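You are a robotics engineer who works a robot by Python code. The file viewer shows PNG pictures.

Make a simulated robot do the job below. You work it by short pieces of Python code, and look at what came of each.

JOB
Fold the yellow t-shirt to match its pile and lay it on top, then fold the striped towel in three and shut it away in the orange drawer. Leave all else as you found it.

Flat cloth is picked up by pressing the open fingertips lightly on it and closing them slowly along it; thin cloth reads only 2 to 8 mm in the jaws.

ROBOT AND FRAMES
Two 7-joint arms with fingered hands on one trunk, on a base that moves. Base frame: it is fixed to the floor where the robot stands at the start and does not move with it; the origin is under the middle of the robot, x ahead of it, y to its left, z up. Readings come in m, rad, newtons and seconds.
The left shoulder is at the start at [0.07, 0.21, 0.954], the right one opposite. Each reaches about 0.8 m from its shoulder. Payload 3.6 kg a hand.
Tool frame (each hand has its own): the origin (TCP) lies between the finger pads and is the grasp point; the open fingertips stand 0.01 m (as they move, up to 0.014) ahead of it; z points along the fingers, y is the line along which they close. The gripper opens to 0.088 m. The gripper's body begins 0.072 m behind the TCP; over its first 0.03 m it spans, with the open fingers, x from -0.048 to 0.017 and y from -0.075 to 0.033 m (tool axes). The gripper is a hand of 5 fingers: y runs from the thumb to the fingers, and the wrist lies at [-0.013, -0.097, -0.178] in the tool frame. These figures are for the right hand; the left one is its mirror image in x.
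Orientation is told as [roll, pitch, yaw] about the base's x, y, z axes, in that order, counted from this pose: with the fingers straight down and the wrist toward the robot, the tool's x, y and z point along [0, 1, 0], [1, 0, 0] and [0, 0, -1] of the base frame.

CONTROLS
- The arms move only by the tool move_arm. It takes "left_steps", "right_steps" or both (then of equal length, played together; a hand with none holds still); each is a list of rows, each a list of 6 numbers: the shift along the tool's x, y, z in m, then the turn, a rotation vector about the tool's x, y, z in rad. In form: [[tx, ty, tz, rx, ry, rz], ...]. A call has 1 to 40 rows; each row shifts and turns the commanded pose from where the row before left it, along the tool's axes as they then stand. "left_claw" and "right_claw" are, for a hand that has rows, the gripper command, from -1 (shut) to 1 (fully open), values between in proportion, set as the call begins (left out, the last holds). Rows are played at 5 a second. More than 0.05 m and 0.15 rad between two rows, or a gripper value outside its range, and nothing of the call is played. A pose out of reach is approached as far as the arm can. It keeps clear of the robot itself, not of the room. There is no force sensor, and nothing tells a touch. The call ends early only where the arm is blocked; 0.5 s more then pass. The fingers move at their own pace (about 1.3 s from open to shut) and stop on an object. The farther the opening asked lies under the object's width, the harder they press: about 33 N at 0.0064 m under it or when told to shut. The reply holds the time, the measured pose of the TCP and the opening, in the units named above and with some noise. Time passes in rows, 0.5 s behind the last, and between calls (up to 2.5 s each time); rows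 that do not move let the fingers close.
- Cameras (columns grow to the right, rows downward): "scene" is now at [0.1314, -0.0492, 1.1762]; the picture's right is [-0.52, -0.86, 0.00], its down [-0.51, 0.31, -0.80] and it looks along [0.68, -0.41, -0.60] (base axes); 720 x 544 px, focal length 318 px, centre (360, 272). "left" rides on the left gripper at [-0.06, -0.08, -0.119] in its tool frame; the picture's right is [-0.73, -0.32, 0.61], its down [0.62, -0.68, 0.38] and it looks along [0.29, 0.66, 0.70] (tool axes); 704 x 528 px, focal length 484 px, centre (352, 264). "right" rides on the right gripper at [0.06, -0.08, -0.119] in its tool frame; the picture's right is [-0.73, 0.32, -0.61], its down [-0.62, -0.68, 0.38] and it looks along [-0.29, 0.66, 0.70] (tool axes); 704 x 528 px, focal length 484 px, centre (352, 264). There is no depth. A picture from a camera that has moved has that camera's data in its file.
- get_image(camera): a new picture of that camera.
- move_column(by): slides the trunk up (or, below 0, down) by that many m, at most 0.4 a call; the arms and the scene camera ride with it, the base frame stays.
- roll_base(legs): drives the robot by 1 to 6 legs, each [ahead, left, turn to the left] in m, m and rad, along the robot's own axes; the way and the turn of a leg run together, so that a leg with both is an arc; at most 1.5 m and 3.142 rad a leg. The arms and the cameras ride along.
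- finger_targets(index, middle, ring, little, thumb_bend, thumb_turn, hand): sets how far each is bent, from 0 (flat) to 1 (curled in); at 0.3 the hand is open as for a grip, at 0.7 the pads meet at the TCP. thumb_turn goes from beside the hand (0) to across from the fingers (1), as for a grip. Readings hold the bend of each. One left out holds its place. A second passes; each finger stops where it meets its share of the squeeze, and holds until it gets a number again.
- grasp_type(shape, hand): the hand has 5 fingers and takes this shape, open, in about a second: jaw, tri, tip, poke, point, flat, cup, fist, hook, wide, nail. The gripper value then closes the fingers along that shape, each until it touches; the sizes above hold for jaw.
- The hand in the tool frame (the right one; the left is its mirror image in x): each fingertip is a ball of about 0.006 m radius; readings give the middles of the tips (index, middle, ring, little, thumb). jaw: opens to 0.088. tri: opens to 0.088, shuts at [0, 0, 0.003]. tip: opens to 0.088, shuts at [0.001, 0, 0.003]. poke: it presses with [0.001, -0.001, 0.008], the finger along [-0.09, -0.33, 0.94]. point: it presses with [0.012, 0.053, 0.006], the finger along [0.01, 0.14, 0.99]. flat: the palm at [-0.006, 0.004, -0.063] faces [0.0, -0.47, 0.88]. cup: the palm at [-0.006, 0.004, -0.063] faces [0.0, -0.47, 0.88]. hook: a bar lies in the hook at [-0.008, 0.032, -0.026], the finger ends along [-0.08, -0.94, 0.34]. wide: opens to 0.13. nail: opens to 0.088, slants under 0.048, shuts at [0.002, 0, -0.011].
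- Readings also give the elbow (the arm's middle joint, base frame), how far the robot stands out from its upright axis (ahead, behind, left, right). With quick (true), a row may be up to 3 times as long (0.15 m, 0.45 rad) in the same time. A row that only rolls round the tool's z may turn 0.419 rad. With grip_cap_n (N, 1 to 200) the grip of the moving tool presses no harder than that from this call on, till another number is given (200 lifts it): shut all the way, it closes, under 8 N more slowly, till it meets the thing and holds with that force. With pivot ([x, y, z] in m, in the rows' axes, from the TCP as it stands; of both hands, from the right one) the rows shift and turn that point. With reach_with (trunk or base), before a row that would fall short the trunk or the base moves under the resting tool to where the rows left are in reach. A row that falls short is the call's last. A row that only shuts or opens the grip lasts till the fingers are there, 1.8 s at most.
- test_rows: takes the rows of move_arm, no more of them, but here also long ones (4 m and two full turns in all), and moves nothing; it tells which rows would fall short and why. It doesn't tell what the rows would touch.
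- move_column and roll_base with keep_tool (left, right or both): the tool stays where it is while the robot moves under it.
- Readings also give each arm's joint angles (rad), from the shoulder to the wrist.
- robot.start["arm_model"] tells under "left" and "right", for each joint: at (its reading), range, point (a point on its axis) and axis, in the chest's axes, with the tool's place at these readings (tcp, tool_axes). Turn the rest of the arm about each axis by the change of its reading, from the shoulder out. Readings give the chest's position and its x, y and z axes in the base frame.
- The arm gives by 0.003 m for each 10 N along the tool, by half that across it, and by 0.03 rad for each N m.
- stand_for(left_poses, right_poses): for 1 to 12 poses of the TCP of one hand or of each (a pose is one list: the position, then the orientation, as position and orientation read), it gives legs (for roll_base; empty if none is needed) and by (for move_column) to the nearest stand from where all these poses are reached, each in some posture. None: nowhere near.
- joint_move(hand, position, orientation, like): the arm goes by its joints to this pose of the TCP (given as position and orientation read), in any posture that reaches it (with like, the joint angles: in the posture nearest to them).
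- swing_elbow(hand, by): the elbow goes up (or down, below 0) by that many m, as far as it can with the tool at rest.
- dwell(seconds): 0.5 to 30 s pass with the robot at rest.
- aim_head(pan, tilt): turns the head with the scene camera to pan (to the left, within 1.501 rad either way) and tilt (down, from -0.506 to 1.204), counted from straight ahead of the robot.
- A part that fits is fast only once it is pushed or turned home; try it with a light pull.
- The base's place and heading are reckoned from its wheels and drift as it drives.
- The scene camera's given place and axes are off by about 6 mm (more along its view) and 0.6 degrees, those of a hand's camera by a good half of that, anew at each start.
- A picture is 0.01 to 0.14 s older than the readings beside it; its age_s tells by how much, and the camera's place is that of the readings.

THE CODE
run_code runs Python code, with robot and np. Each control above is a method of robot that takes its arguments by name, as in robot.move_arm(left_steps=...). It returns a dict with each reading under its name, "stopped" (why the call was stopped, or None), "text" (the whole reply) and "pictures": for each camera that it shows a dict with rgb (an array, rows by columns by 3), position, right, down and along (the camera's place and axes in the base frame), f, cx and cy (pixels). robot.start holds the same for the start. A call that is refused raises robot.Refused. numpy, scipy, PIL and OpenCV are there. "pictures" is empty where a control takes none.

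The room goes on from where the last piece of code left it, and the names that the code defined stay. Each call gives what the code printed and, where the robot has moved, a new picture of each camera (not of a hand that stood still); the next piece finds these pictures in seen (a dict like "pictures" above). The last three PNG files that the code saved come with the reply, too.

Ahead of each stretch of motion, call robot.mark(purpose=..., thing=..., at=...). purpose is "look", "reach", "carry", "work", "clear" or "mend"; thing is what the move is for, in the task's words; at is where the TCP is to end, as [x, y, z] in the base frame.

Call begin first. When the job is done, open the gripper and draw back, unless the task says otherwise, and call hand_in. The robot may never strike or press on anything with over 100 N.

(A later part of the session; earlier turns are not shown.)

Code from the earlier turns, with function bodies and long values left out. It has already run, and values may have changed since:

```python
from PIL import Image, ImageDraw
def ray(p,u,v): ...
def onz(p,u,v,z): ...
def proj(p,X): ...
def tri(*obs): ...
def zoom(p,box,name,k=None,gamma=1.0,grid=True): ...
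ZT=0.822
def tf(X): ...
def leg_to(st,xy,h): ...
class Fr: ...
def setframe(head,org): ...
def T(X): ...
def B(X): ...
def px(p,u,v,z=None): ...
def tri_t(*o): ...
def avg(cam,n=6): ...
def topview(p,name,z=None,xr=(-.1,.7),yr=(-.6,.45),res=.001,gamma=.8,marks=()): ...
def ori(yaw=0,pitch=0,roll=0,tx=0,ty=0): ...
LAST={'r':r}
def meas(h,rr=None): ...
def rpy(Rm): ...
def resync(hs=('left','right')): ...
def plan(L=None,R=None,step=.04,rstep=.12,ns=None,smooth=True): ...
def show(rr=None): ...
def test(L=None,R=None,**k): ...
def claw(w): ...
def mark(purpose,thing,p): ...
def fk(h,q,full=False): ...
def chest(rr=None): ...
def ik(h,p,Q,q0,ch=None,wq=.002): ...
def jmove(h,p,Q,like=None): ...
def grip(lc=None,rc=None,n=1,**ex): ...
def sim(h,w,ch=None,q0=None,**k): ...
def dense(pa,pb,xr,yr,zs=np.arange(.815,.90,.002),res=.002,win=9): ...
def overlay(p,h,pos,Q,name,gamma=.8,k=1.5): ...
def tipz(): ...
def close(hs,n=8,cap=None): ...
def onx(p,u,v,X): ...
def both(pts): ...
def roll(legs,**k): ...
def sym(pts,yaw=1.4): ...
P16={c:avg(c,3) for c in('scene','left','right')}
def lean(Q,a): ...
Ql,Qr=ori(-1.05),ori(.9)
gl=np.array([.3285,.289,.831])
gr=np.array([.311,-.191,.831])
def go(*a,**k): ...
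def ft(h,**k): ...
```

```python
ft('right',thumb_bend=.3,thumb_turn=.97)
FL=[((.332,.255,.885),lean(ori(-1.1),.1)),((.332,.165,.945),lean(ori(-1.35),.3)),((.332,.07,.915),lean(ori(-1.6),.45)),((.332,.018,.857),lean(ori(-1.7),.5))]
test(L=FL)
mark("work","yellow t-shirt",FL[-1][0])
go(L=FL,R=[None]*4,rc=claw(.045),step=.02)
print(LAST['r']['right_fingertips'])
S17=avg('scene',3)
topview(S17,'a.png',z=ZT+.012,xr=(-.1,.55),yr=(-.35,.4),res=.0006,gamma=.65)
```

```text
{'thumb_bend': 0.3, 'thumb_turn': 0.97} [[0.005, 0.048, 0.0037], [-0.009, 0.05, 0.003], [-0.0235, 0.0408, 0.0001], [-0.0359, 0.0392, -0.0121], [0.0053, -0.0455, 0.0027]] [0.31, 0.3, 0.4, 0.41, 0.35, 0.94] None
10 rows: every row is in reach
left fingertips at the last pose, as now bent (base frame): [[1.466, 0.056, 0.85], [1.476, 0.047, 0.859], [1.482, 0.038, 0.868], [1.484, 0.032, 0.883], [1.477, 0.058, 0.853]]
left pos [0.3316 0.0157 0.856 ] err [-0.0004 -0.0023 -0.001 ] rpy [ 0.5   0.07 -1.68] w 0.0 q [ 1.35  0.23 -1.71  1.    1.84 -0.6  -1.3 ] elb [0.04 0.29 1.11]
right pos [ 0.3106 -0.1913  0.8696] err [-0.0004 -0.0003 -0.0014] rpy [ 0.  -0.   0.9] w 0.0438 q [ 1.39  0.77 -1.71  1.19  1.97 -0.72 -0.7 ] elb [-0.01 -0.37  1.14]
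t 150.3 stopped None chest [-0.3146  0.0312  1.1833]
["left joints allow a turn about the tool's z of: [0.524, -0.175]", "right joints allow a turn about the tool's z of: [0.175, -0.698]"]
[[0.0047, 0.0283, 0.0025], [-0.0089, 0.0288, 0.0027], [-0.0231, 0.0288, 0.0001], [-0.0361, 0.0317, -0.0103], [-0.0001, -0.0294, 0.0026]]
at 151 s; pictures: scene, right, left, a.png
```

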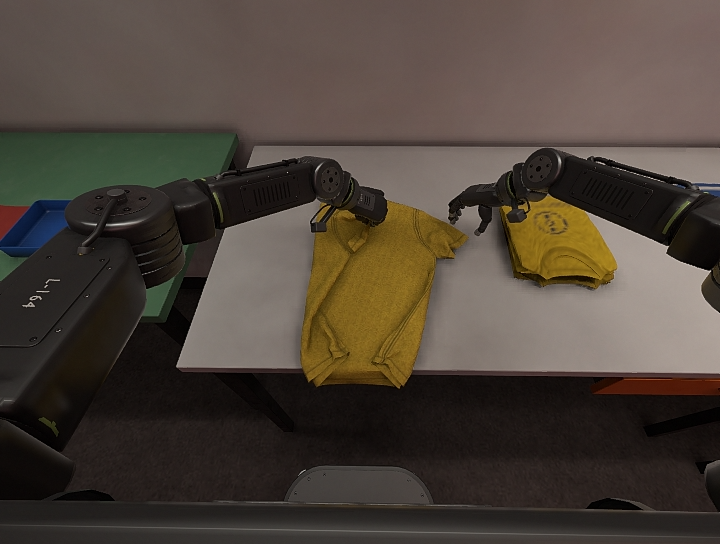

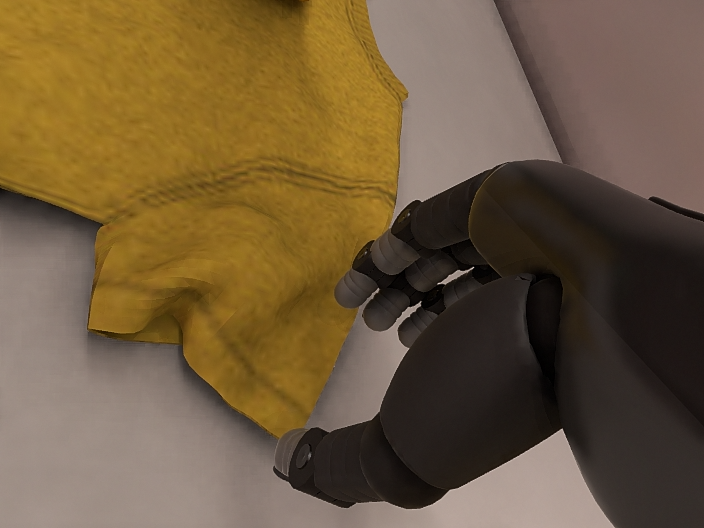

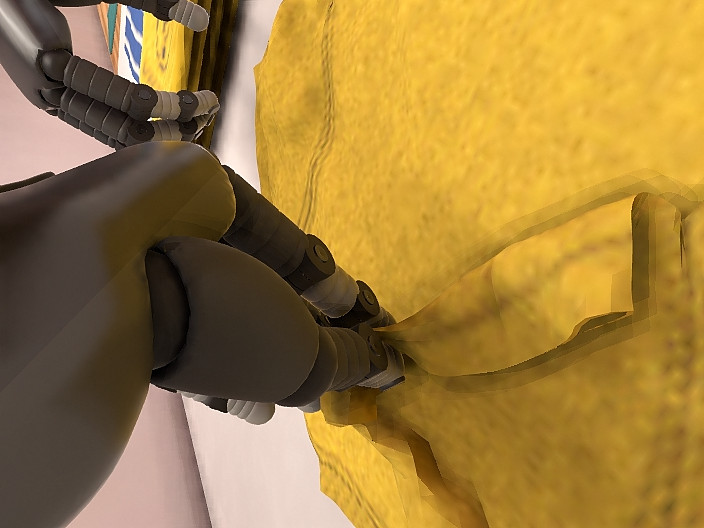

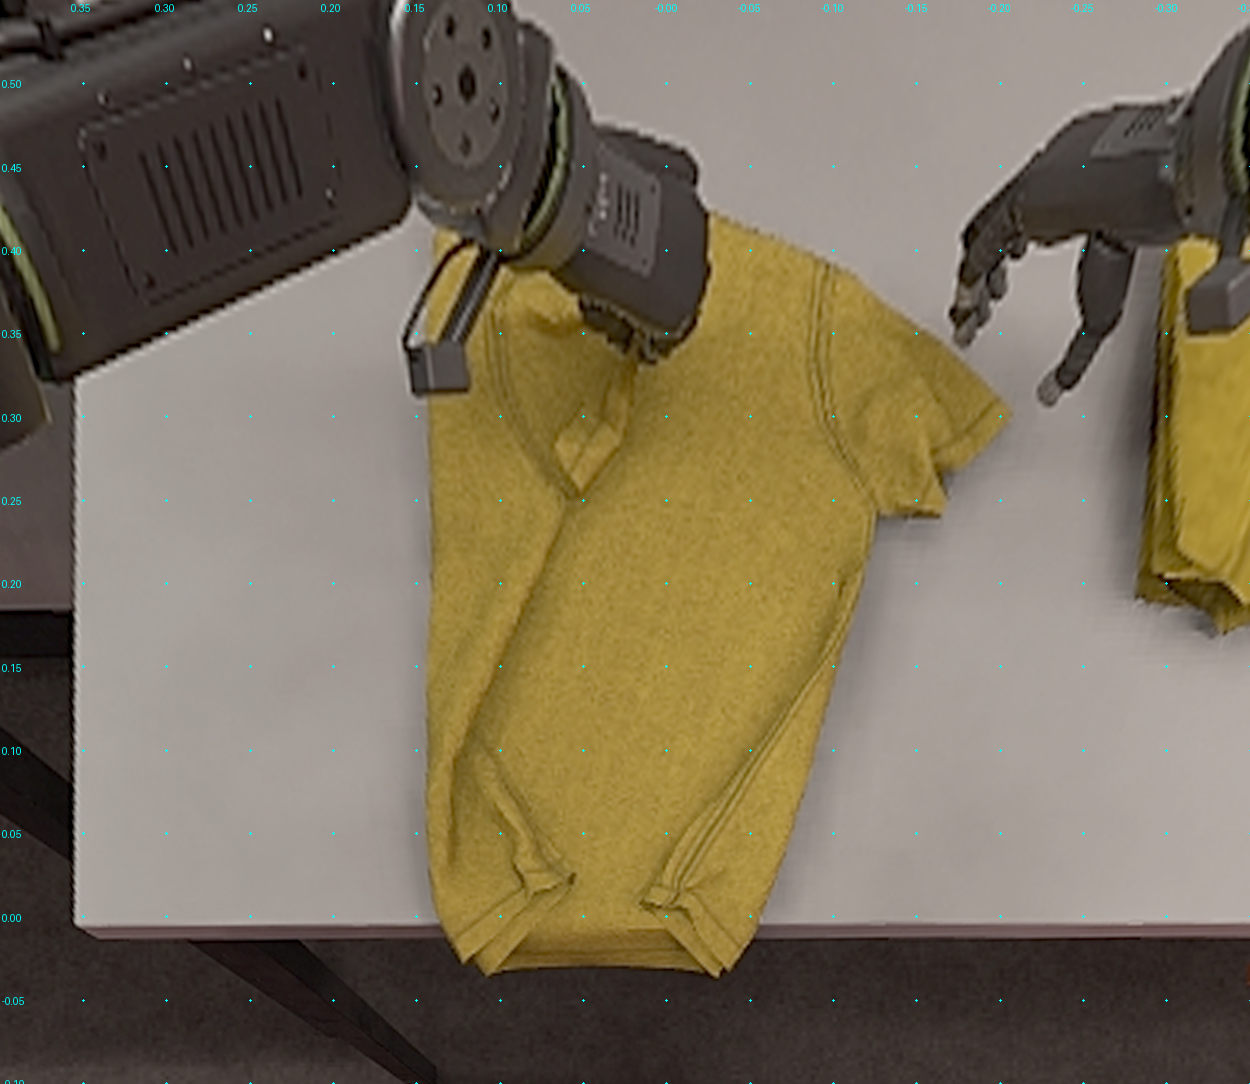

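```python
cr=px(P16['right'] if False else seen['right'],289,444,ZT+.005);print(cr)
mark("clear","yellow t-shirt",(.2,.2,.95))
grip(lc=claw(.035),n=3)
gr=np.r_[cr[:2]+.02*np.array([-.75,.62])+.016*np.array([.63,.78]),.831]
mark("reach","yellow t-shirt",gr)
go(L=[((.33,.012,.90),lean(ori(-1.7),.45)),((.2,.22,.96),ori(-.9))],R=[gr+[0,0,.03],gr],step=[.02,.045]);tipz()
print(LAST['r']['right_fingertips'])
go(R=[gr+Qr[:,1]*.006-[0,0,.001],None],rc=-1,ns=[4,3]);print(LAST['r']['right_fingertips'])
S17=avg('scene',3)
topview(S17,'a.png',z=ZT+.012,xr=(-.1,.55),yr=(-.35,.4),res=.0006,gamma=.65)
```

```text
[ 0.3127 -0.2129  0.827 ]
left pos [0.3316 0.0158 0.8561] err [-0.0004 -0.0022 -0.0009] rpy [ 0.5   0.07 -1.68] w 0.0355 q [ 1.35  0.23 -1.71  1.    1.84 -0.6  -1.3 ] elb [0.04 0.29 1.11]
right pos [ 0.3106 -0.1913  0.8696] err [-0.0004 -0.0003 -0.0014] rpy [ 0.  -0.   0.9] w 0.0438 q [ 1.39  0.77 -1.71  1.19  1.97 -0.72 -0.7 ] elb [-0.01 -0.37  1.14]
t 151.9 stopped None chest [-0.3146  0.0312  1.1833]
["left joints allow a turn about the tool's z of: [0.524, -0.175]"]
left pos [0.2002 0.2194 0.9611] err [ 0.0002 -0.0006  0.0011] rpy [ 0.01 -0.   -0.9 ] w 0.0358 q [ 1.78  1.01 -1.97  1.87  1.67 -0.68 -0.11] elb [-0.07  0.49  1.21]
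right pos [ 0.3079 -0.1879  0.8313] err [0.0002 0.0001 0.0003] rpy [ 0.  -0.   0.9] w 0.0441 q [ 1.32  0.73 -1.72  1.13  2.   -0.66 -0.76] elb [-0.   -0.36  1.12]
t 155.0 stopped None chest [-0.3136  0.0313  1.1821]
["left joints allow a turn about the tool's z of: [1.396, -2.618]", "right joints allow a turn about the tool's z of: [0.175, -0.524]"]
left tip bottoms [0.952  0.9522 0.9553 0.9653 0.9532] bend [0.54, 0.54, 0.54, 0.54, 0.54, 1.0]
right tip bottoms [0.823  0.8227 0.8253 0.8356 0.8226] bend [0.5, 0.5, 0.49, 0.49, 0.5, 1.0]
[[0.0047, 0.0283, 0.0025], [-0.0089, 0.0288, 0.0027], [-0.0231, 0.0288, 0.0001], [-0.0361, 0.0317, -0.0103], [-0.0001, -0.0294, 0.0026]]
left pos [0.2011 0.2204 0.963 ] err [0.0011 0.0004 0.003 ] rpy [ 0.01 -0.   -0.9 ] w 0.0358 q [ 1.78  1.01 -1.97  1.87  1.67 -0.68 -0.11] elb [-0.07  0.49  1.21]
right pos [ 0.3123 -0.1831  0.8316] err [0.0008 0.0002 0.0016] rpy [ 0.  -0.   0.9] w 0.0 q [ 1.32  0.71 -1.72  1.11  2.   -0.66 -0.76] elb [ 0.   -0.35  1.12]
t 157.0 stopped None chest [-0.3154  0.0316  1.1818]
["right joints allow a turn about the tool's z of: [0.175, -0.524]"]
[[0.0045, 0.0053, 0.0043], [-0.0086, 0.0047, 0.0039], [-0.0232, 0.0007, 0.0008], [-0.0362, 0.0022, -0.01], [0.0002, -0.0083, 0.0039]]
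at 158 s; pictures: scene, right, left, a.png
```

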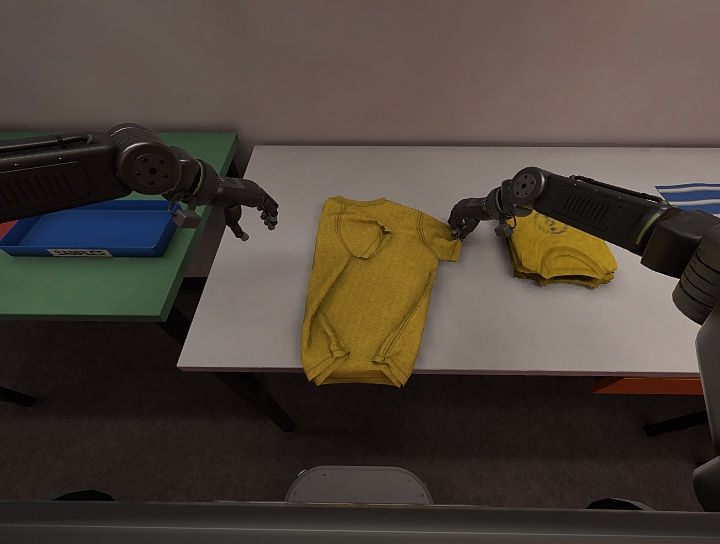

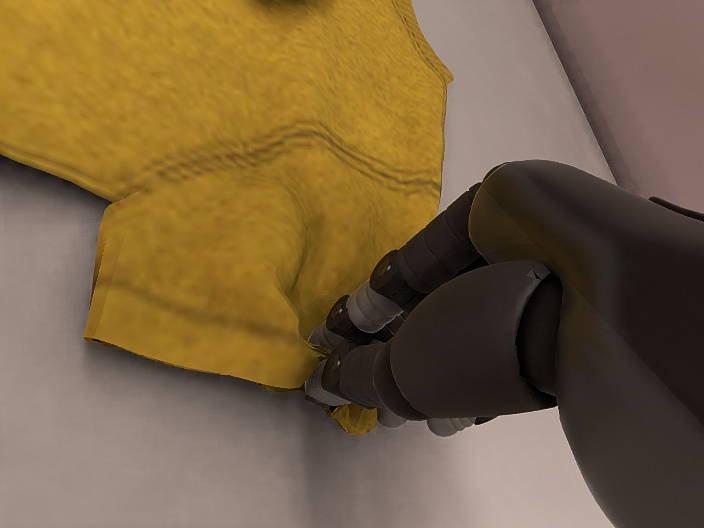

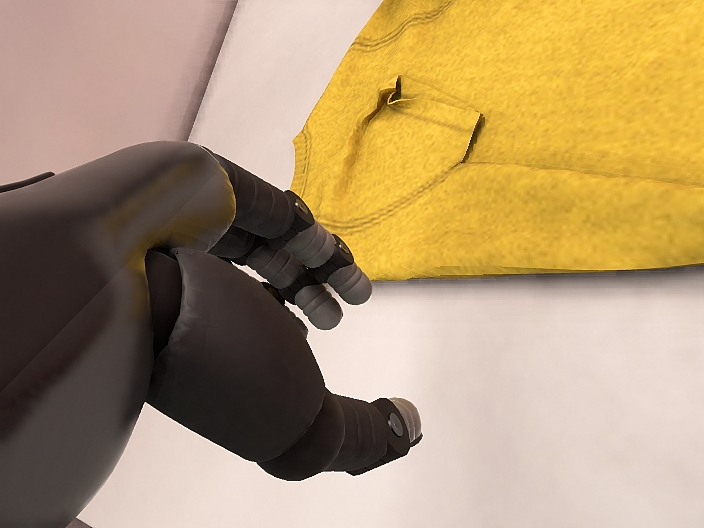

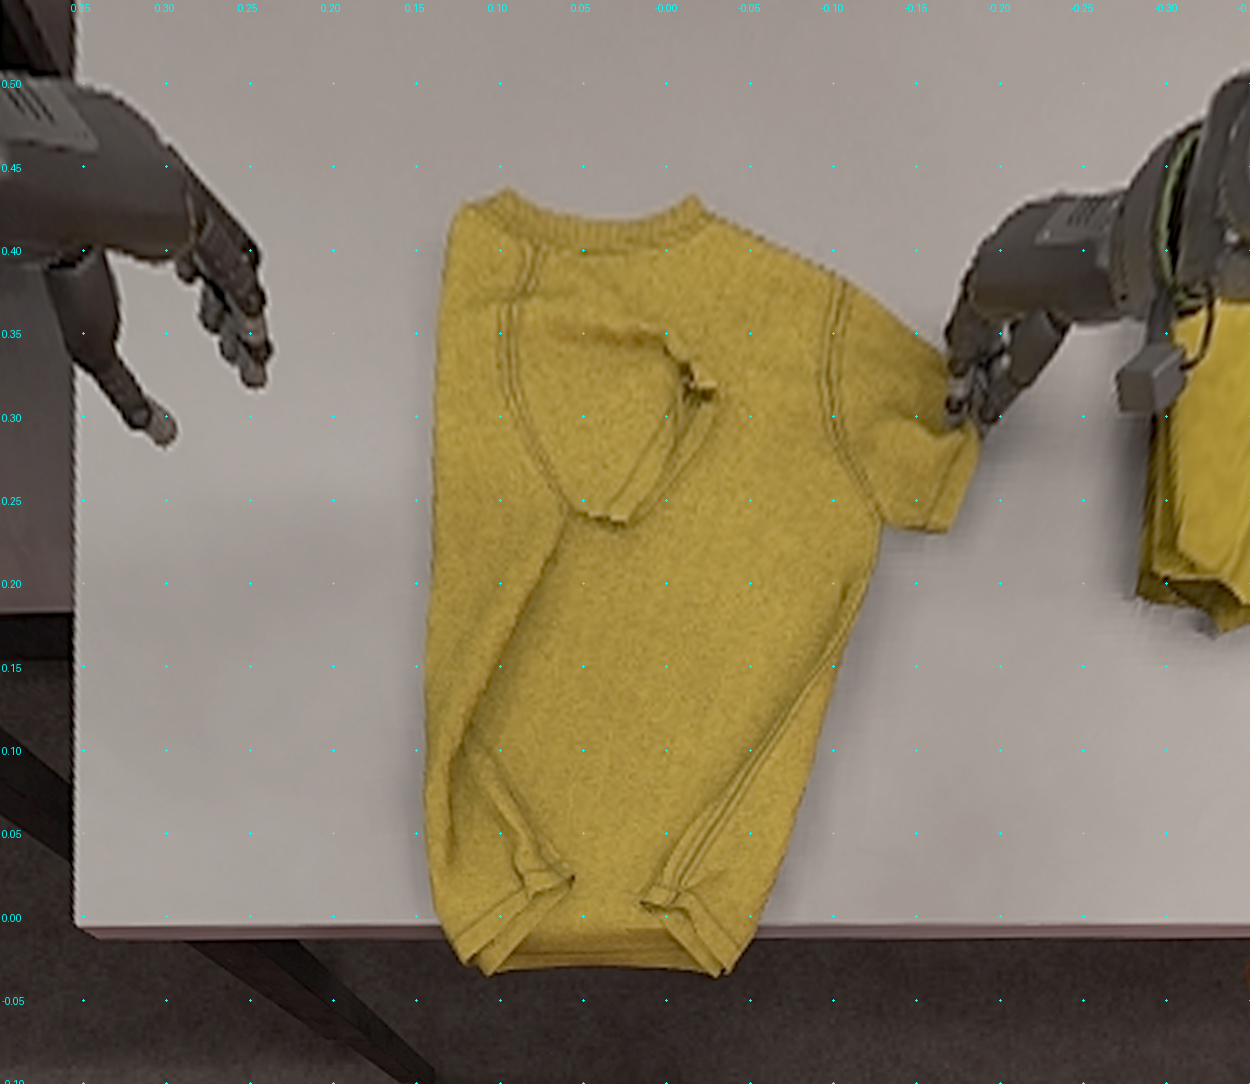

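```python
FR=[((.312,-.16,.885),lean(ori(1.),.1)),((.314,-.075,.945),lean(ori(1.3),.3)),((.315,.012,.92),lean(ori(1.6),.45)),((.315,.060,.865),lean(ori(1.7),.5))]
test(R=FR)
mark("work","yellow t-shirt",FR[-1][0])
go(R=FR,step=.02)
S17=avg('scene',3)
topview(S17,'a.png',z=ZT+.012,xr=(-.1,.55),yr=(-.35,.4),res=.0006,gamma=.65)
```

```text
11 rows: every row is in reach
right fingertips at the last pose, as now bent (base frame): [[1.493, 0.1, 0.858], [1.503, 0.092, 0.865], [1.506, 0.081, 0.876], [1.512, 0.079, 0.89], [1.49, 0.09, 0.861]]
left pos [0.2014 0.2207 0.9628] err [0.0014 0.0007 0.0028] rpy [ 0.01 -0.   -0.9 ] w 0.0358 q [ 1.78  1.01 -1.97  1.87  1.67 -0.68 -0.11] elb [-0.07  0.49  1.21]
right pos [0.3154 0.0594 0.865 ] err [ 0.0004 -0.0006  0.    ] rpy [-0.5   0.07  1.68] w 0.0 q [ 1.38  0.29 -1.76  1.15  1.73 -0.56 -1.12] elb [ 0.05 -0.24  1.12]
t 163.7 stopped None chest [-0.3138  0.0317  1.1839]
["right joints allow a turn about the tool's z of: [0.175, -0.873]"]
at 164 s; pictures: scene, right, a.png
```

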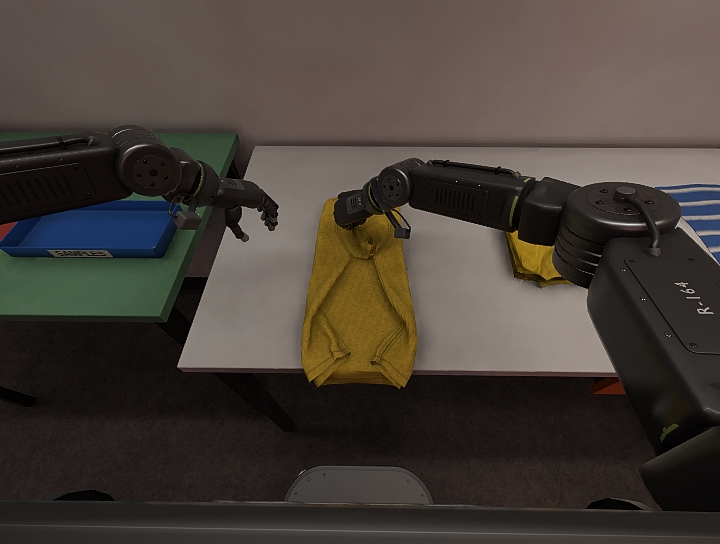

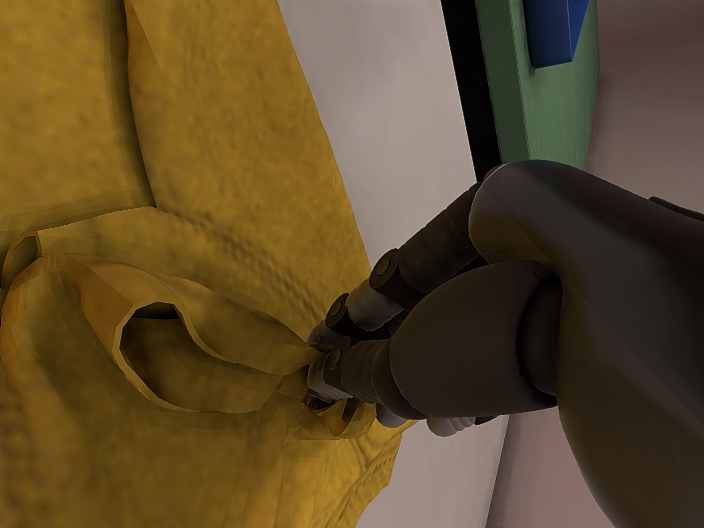

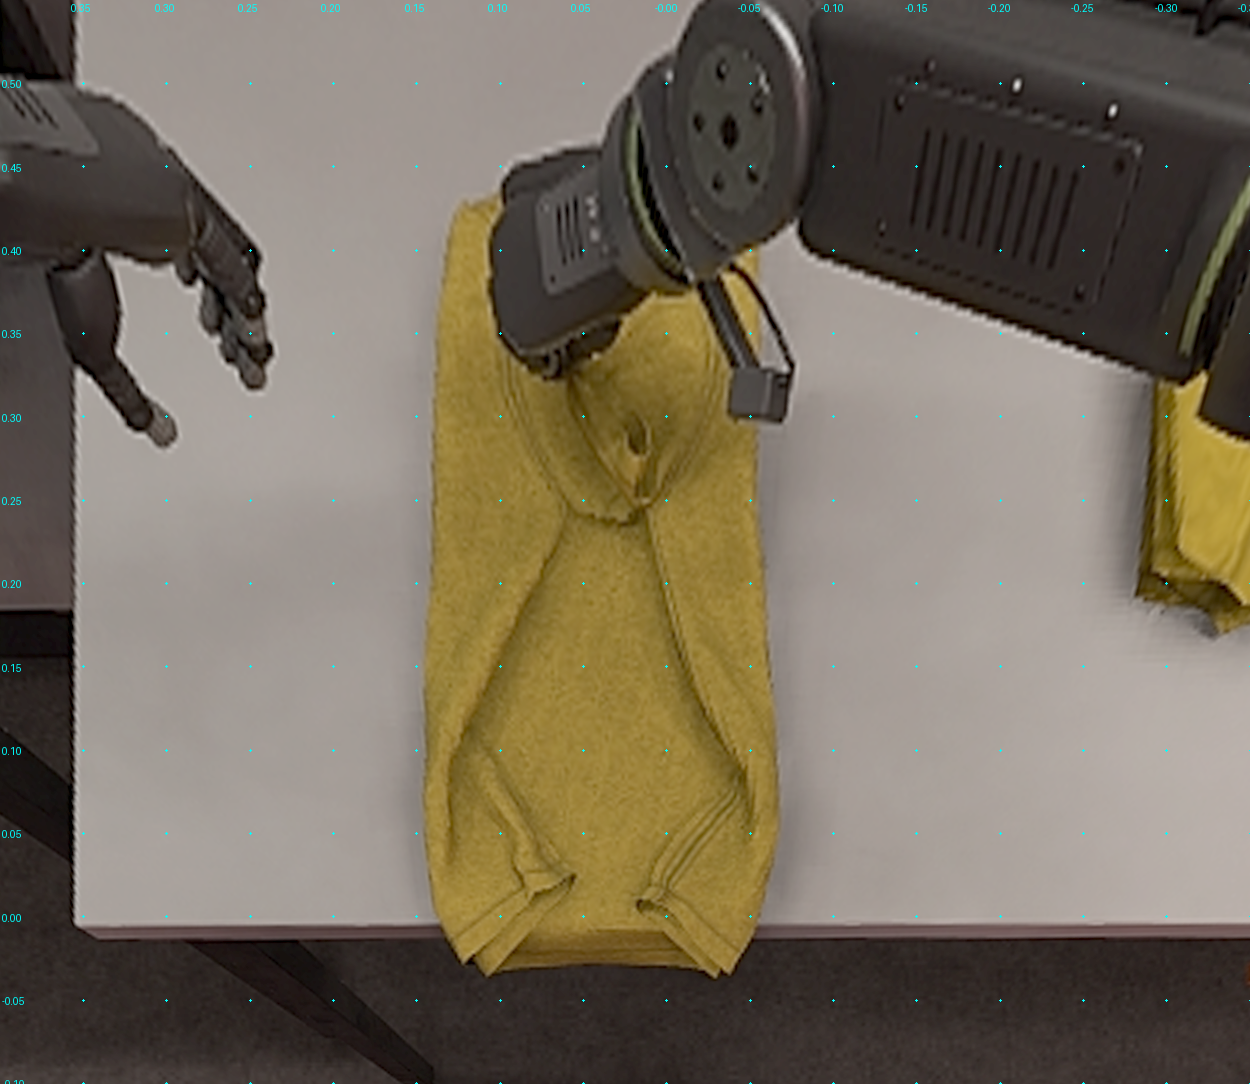

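```python
mark("clear","yellow t-shirt",(.31,.06,.91))
grip(rc=claw(.035),n=3)
hl=np.array([.04,.098,.885]);hr=np.array([.028,-.022,.885])
Lw=[None,((.12,.19,.94),ori(-1.25)),(hl,ori(-1.4))]
Rw=[((.313,.065,.905),lean(ori(1.7),.45)),((.15,-.03,.94),lean(ori(1.5),.15)),(hr,ori(1.4))]
test(Lw,Rw)
mark("reach","yellow t-shirt",hr)
go(Lw,Rw,step=[.02,.045,.035])
P18={c:avg(c,3) for c in('scene','left','right')}
topview(P18['scene'],'a.png',z=ZT+.012,xr=(-.1,.55),yr=(-.35,.4),res=.0006,gamma=.65)
```

```text
left pos [0.2015 0.2207 0.9627] err [0.0015 0.0007 0.0027] rpy [ 0.01 -0.   -0.9 ] w 0.0358 q [ 1.78  1.01 -1.97  1.87  1.67 -0.68 -0.11] elb [-0.07  0.49  1.21]
right pos [0.3156 0.0591 0.8648] err [ 0.0006 -0.0009 -0.0002] rpy [-0.5   0.07  1.68] w 0.0351 q [ 1.38  0.29 -1.76  1.15  1.73 -0.56 -1.12] elb [ 0.05 -0.24  1.12]
t 165.7 stopped None chest [-0.3138  0.0318  1.1839]
["right joints allow a turn about the tool's z of: [0.175, -0.873]"]
12 rows: every row is in reach
left fingertips at the last pose, as now bent (base frame): [[1.324, 0.315, 0.881], [1.335, 0.306, 0.881], [1.346, 0.297, 0.884], [1.354, 0.287, 0.894], [1.359, 0.348, 0.882]]
right fingertips at the last pose, as now bent (base frame): [[1.262, 0.278, 0.882], [1.269, 0.266, 0.882], [1.276, 0.254, 0.885], [1.283, 0.244, 0.895], [1.223, 0.25, 0.883]]
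left pos [0.0386 0.0974 0.8833] err [-0.0014 -0.0006 -0.0017] rpy [ 0.  -0.  -1.4] w 0.0358 q [ 1.59  0.84 -2.05  2.25  1.22 -0.56  0.08] elb [-0.03  0.46  1.18]
right pos [ 0.0275 -0.0229  0.8867] err [-0.0005 -0.0009  0.0017] rpy [0.   0.01 1.4 ] w 0.0351 q [ 1.51  0.88 -1.96  2.31  1.13 -0.64  0.16] elb [-0.03 -0.4   1.16]
t 169.8 stopped None chest [-0.3149  0.0314  1.1833]
["left joints allow a turn about the tool's z of: [3.316, -1.047]", "right joints allow a turn about the tool's z of: [1.047, -3.491]"]
at 170 s; pictures: scene, right, left, a.png
```

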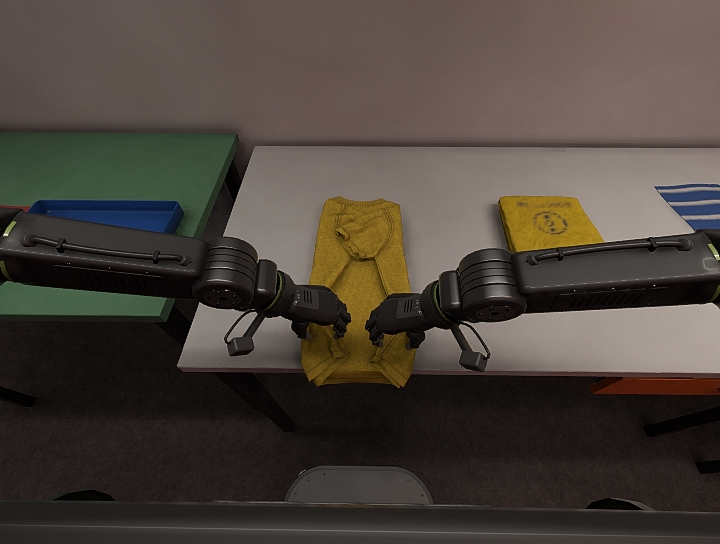

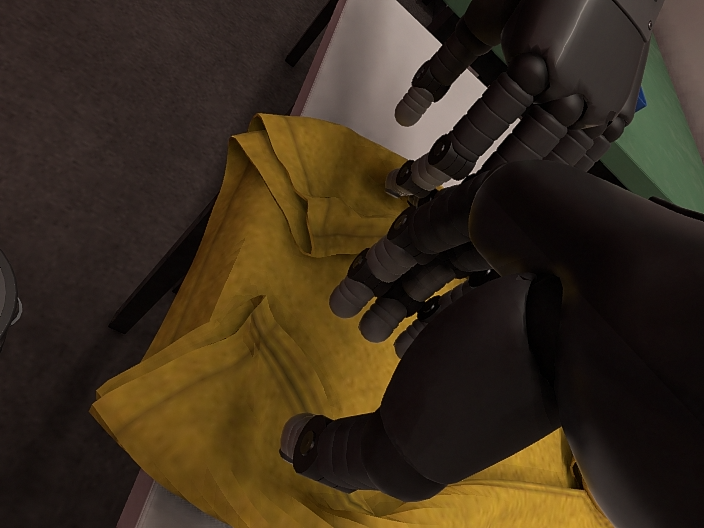

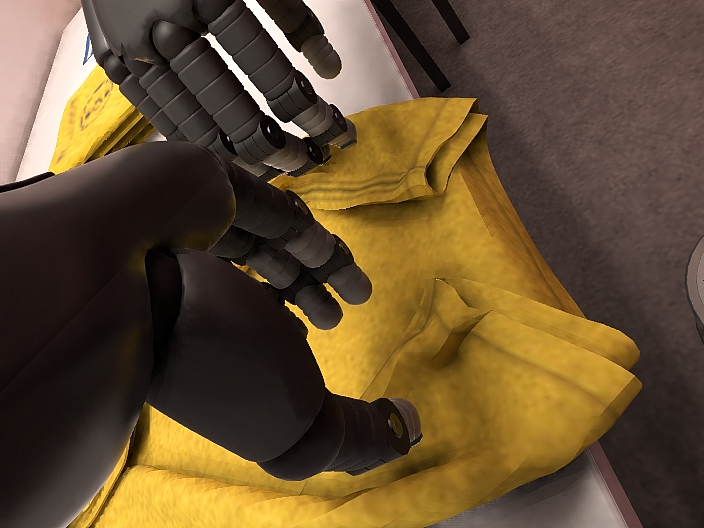

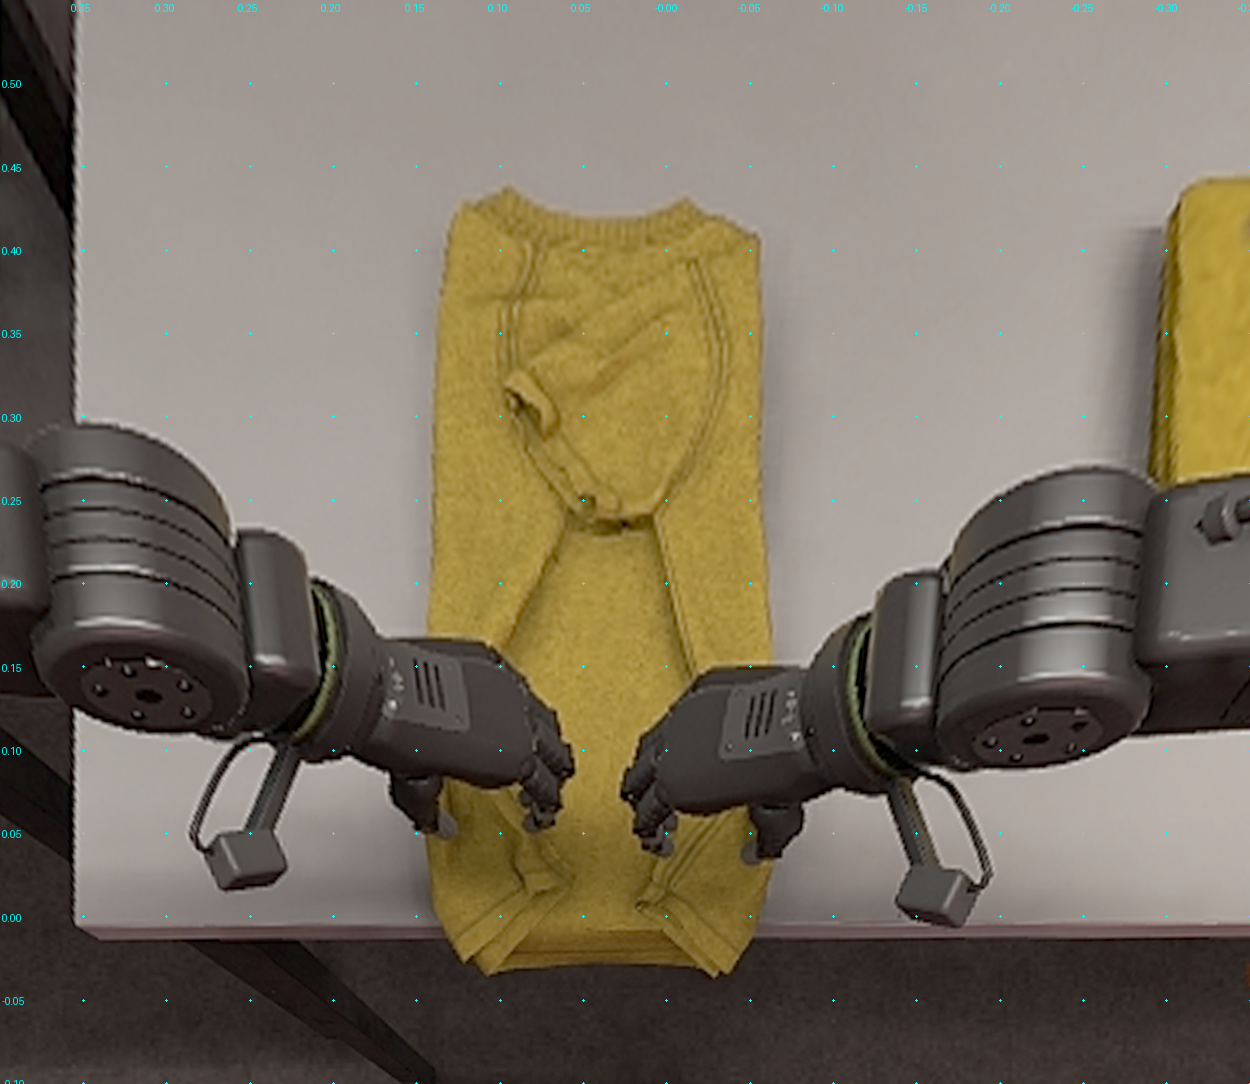

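```python
L18,R18=P18['left'],P18['right']
print('left corner',tri_t((L18,436,278),(R18,310,256)))
print('left top-layer corner',tri_t((L18,490,311),(R18,308,198)))
print('right corner',tri_t((L18,433,196),(R18,266,295)))
print('hem tips',tri_t((L18,641,383),(R18,258,115)),tri_t((L18,477,98),(R18,90,410)))
xs,ys,Z,Cc=dense(L18,R18,(-.03,.08),(-.06,.14),win=13,res=.001,zs=np.arange(.81,.87,.001))
print('    ',ys[::12].round(3))
for i in range(0,len(xs),8):print('%.3f'%xs[i],' '.join('%6.3f'%Z[i,j] if Cc[i,j]>.6 else '   -  ' for j in range(0,len(ys),12)))
gl=np.array([.037,.095,.84]);gr=np.array([.025,-.02,.84])
overlay(L18,'left',gl,ori(-1.4),'a.png');overlay(R18,'right',gr,ori(1.4),'b.png')
```

```text
left corner (array([0.0291, 0.0489, 0.8283]), [array([-4.1,  1.2]), array([-3.7, -1.5])])
left top-layer corner (array([0.0143, 0.0771, 0.8318]), [array([-10.5,   3.1]), array([-7.6, -3.7])])
right corner (array([0.0132, 0.0132, 0.8353]), [array([-2.5,  0.9]), array([-2.8, -1.1])])
hem tips (array([-0.0219,  0.1203,  0.8199]), [array([-4.7,  1.5]), array([-2.4, -1.7])]) (array([-0.0247, -0.0484,  0.8137]), [array([-2.1,  1.2]), array([-3.6, -1.5])])
     [ 0.14   0.128  0.116  0.104  0.092  0.08   0.068  0.056  0.044  0.032  0.02   0.008 -0.004 -0.016 -0.028 -0.04  -0.052]
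0.080  0.827    -      -      -      -      -      -      -      -      -      -      -      -      -      -      -      -  
0.072    -      -      -      -      -      -      -      -      -      -      -      -      -      -      -      -      -  
0.064    -      -      -      -      -      -      -    0.843    -      -      -      -      -      -      -      -      -  
0.056    -      -      -      -      -      -      -      -      -      -      -      -      -      -      -      -      -  
0.048    -      -      -      -      -      -      -      -      -      -      -      -    0.836    -      -      -      -  
0.040    -      -    0.828  0.832    -      -      -      -      -      -      -      -    0.836    -      -      -      -  
0.032    -      -    0.829  0.828    -    0.837    -      -      -    0.824    -    0.834  0.836  0.835    -      -      -  
0.024    -      -    0.830  0.828  0.839    -    0.837    -      -      -      -    0.834    -    0.835  0.835  0.838  0.841
0.016    -      -    0.833  0.830  0.830    -    0.836    -    0.828  0.827    -      -      -      -      -    0.839    -  
0.008    -      -    0.833  0.831  0.816    -      -      -    0.827  0.827    -      -      -    0.832  0.831    -      -  
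-0.000    -      -      -    0.831    -      -      -    0.824  0.826  0.830  0.830    -      -      -    0.830    -      -  
-0.008    -      -      -    0.828  0.838    -      -      -      -    0.810  0.810  0.810    -      -      -      -      -  
-0.016  0.823    -      -      -      -      -      -      -      -    0.810  0.810  0.815    -      -      -      -    0.819
-0.024  0.821    -      -      -      -      -      -      -      -      -    0.816  0.815    -      -      -      -    0.817
at 170 s; pictures: a.png, b.png
```

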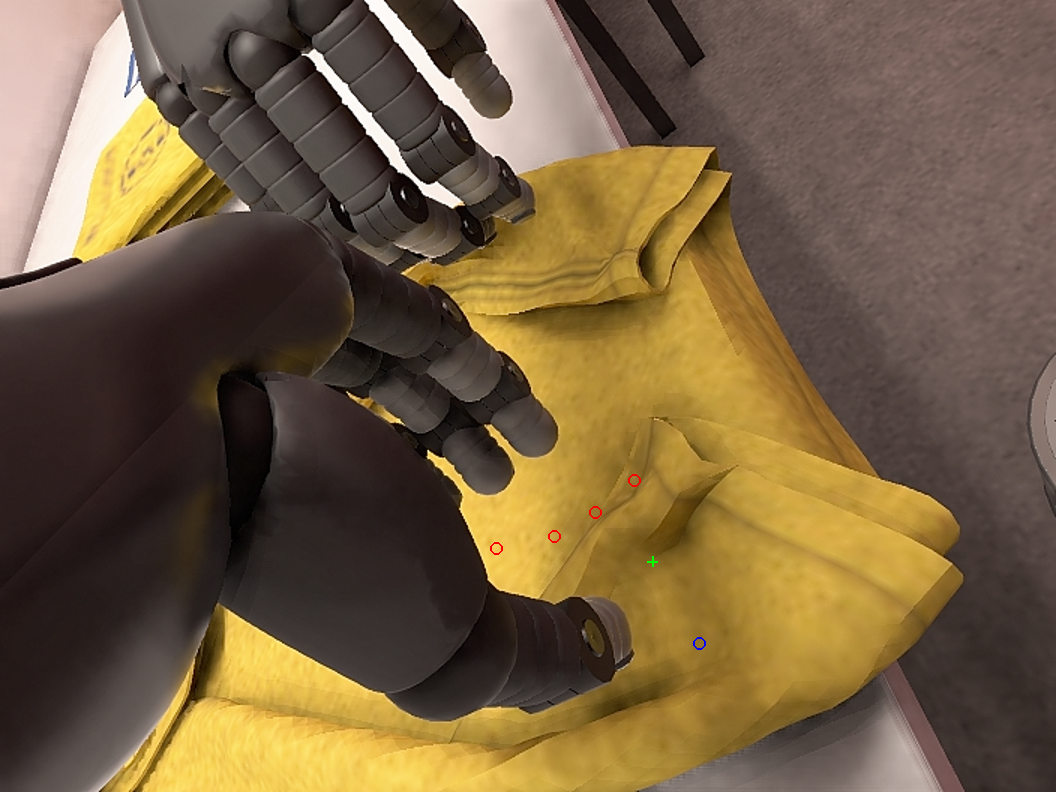

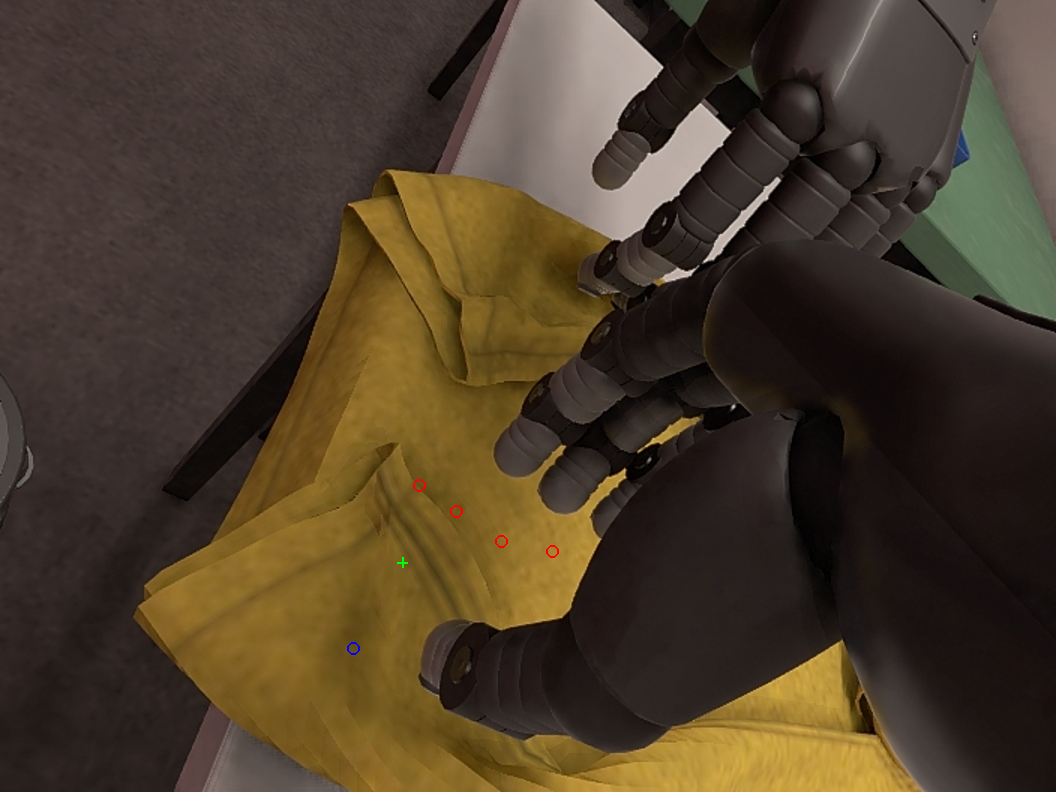

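```python
gl=np.array([.043,.092,.8365]);gr=np.array([.026,-.017,.837])
mark("reach","yellow t-shirt",gr)
go([gl],[gr],step=.018,quiet=True);tipz()
close('lr',n=5);print(LAST['r']['left_fingertips'],LAST['r']['right_fingertips'])
```

```text
left tip bottoms [0.8267 0.8268 0.8298 0.8398 0.828 ] bend [0.54, 0.54, 0.54, 0.54, 0.54, 1.0]
right tip bottoms [0.8272 0.8265 0.8306 0.8401 0.8288] bend [0.54, 0.54, 0.54, 0.54, 0.54, 1.0]
left pos [0.0424 0.0911 0.8359] err [-0.0006 -0.0009 -0.0006] rpy [ 0.  -0.  -1.4] w 0.0001 q [ 1.45  0.79 -2.06  2.15  1.09 -0.51  0.1 ] elb [-0.02  0.45  1.15]
right pos [ 0.0252 -0.0185  0.8366] err [-0.0008 -0.0015 -0.0004] rpy [0.   0.01 1.4 ] w 0.0 q [ 1.37  0.83 -1.98  2.22  0.98 -0.59  0.19] elb [-0.02 -0.38  1.13]
t 173.0 stopped None chest [-0.315   0.0314  1.1833]
["left joints allow a turn about the tool's z of: [0.175, -1.047]", "right joints allow a turn about the tool's z of: [1.047, -0.175]"]
[[-0.0047, 0.0067, 0.004], [0.0089, 0.0042, 0.0042], [0.0234, 0.0019, -0.0002], [0.0358, 0.0026, -0.01], [0.0, -0.009, 0.0026]] [[0.0058, 0.0012, 0.0037], [-0.0101, 0.0015, 0.0037], [-0.0242, 0.0008, 0.001], [-0.0357, 0.0043, -0.01], [-0.0001, -0.0077, 0.0025]]
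at 173 s; pictures: scene, right, left
```

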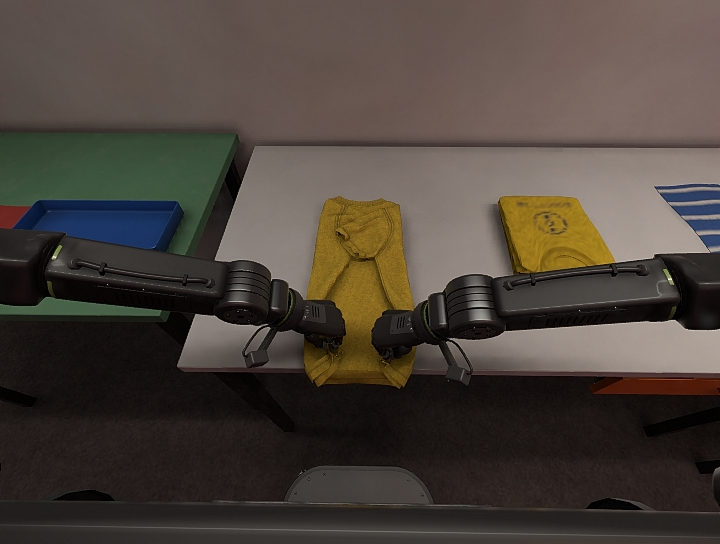

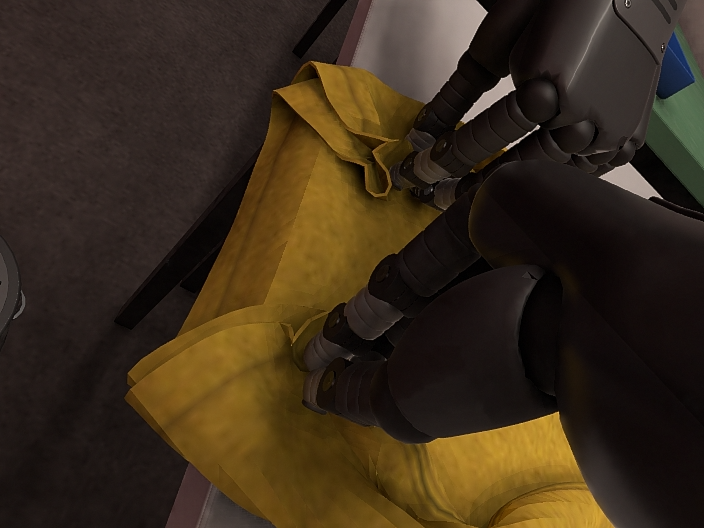

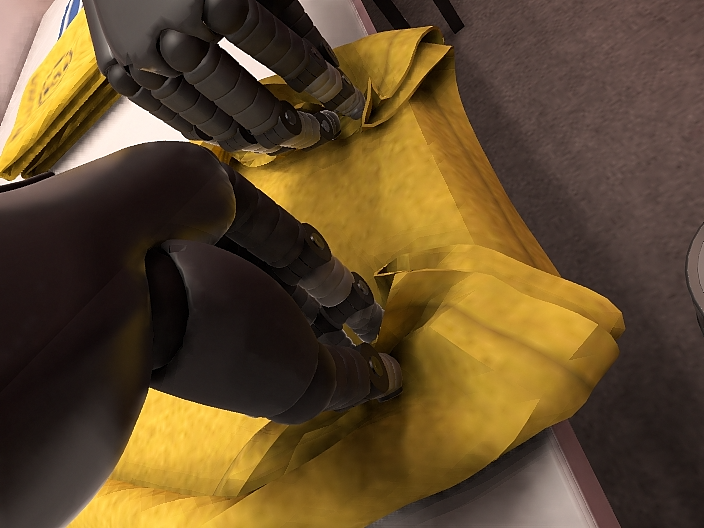

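```python
mark("work","yellow t-shirt",(-.007,-.018,.848))
go([(.036,.093,.855),(.0,.097,.85)],[(.02,-.018,.855),(-.007,-.018,.85)],step=.012)
S17=avg('scene',3)
topview(S17,'a.png',z=ZT+.012,xr=(-.1,.55),yr=(-.35,.4),res=.0006,gamma=.65)
```

```text
left pos [0.0006 0.096  0.8482] err [ 0.0006 -0.001  -0.0018] rpy [ 0.   0.  -1.4] w 0.0001 q [ 1.43  0.87 -2.05  2.32  0.92 -0.6   0.26] elb [-0.04  0.46  1.14]
right pos [-0.0079 -0.0195  0.8503] err [-0.0009 -0.0015  0.0003] rpy [0.   0.01 1.4 ] w 0.0 q [ 1.35  0.87 -1.97  2.35  0.86 -0.66  0.31] elb [-0.03 -0.39  1.13]
t 175.1 stopped None chest [-0.3152  0.0315  1.1831]
["left joints allow a turn about the tool's z of: [3.84, -0.873]", "right joints allow a turn about the tool's z of: [0.873, -4.014]"]
at 176 s; pictures: scene, right, left, a.png
```

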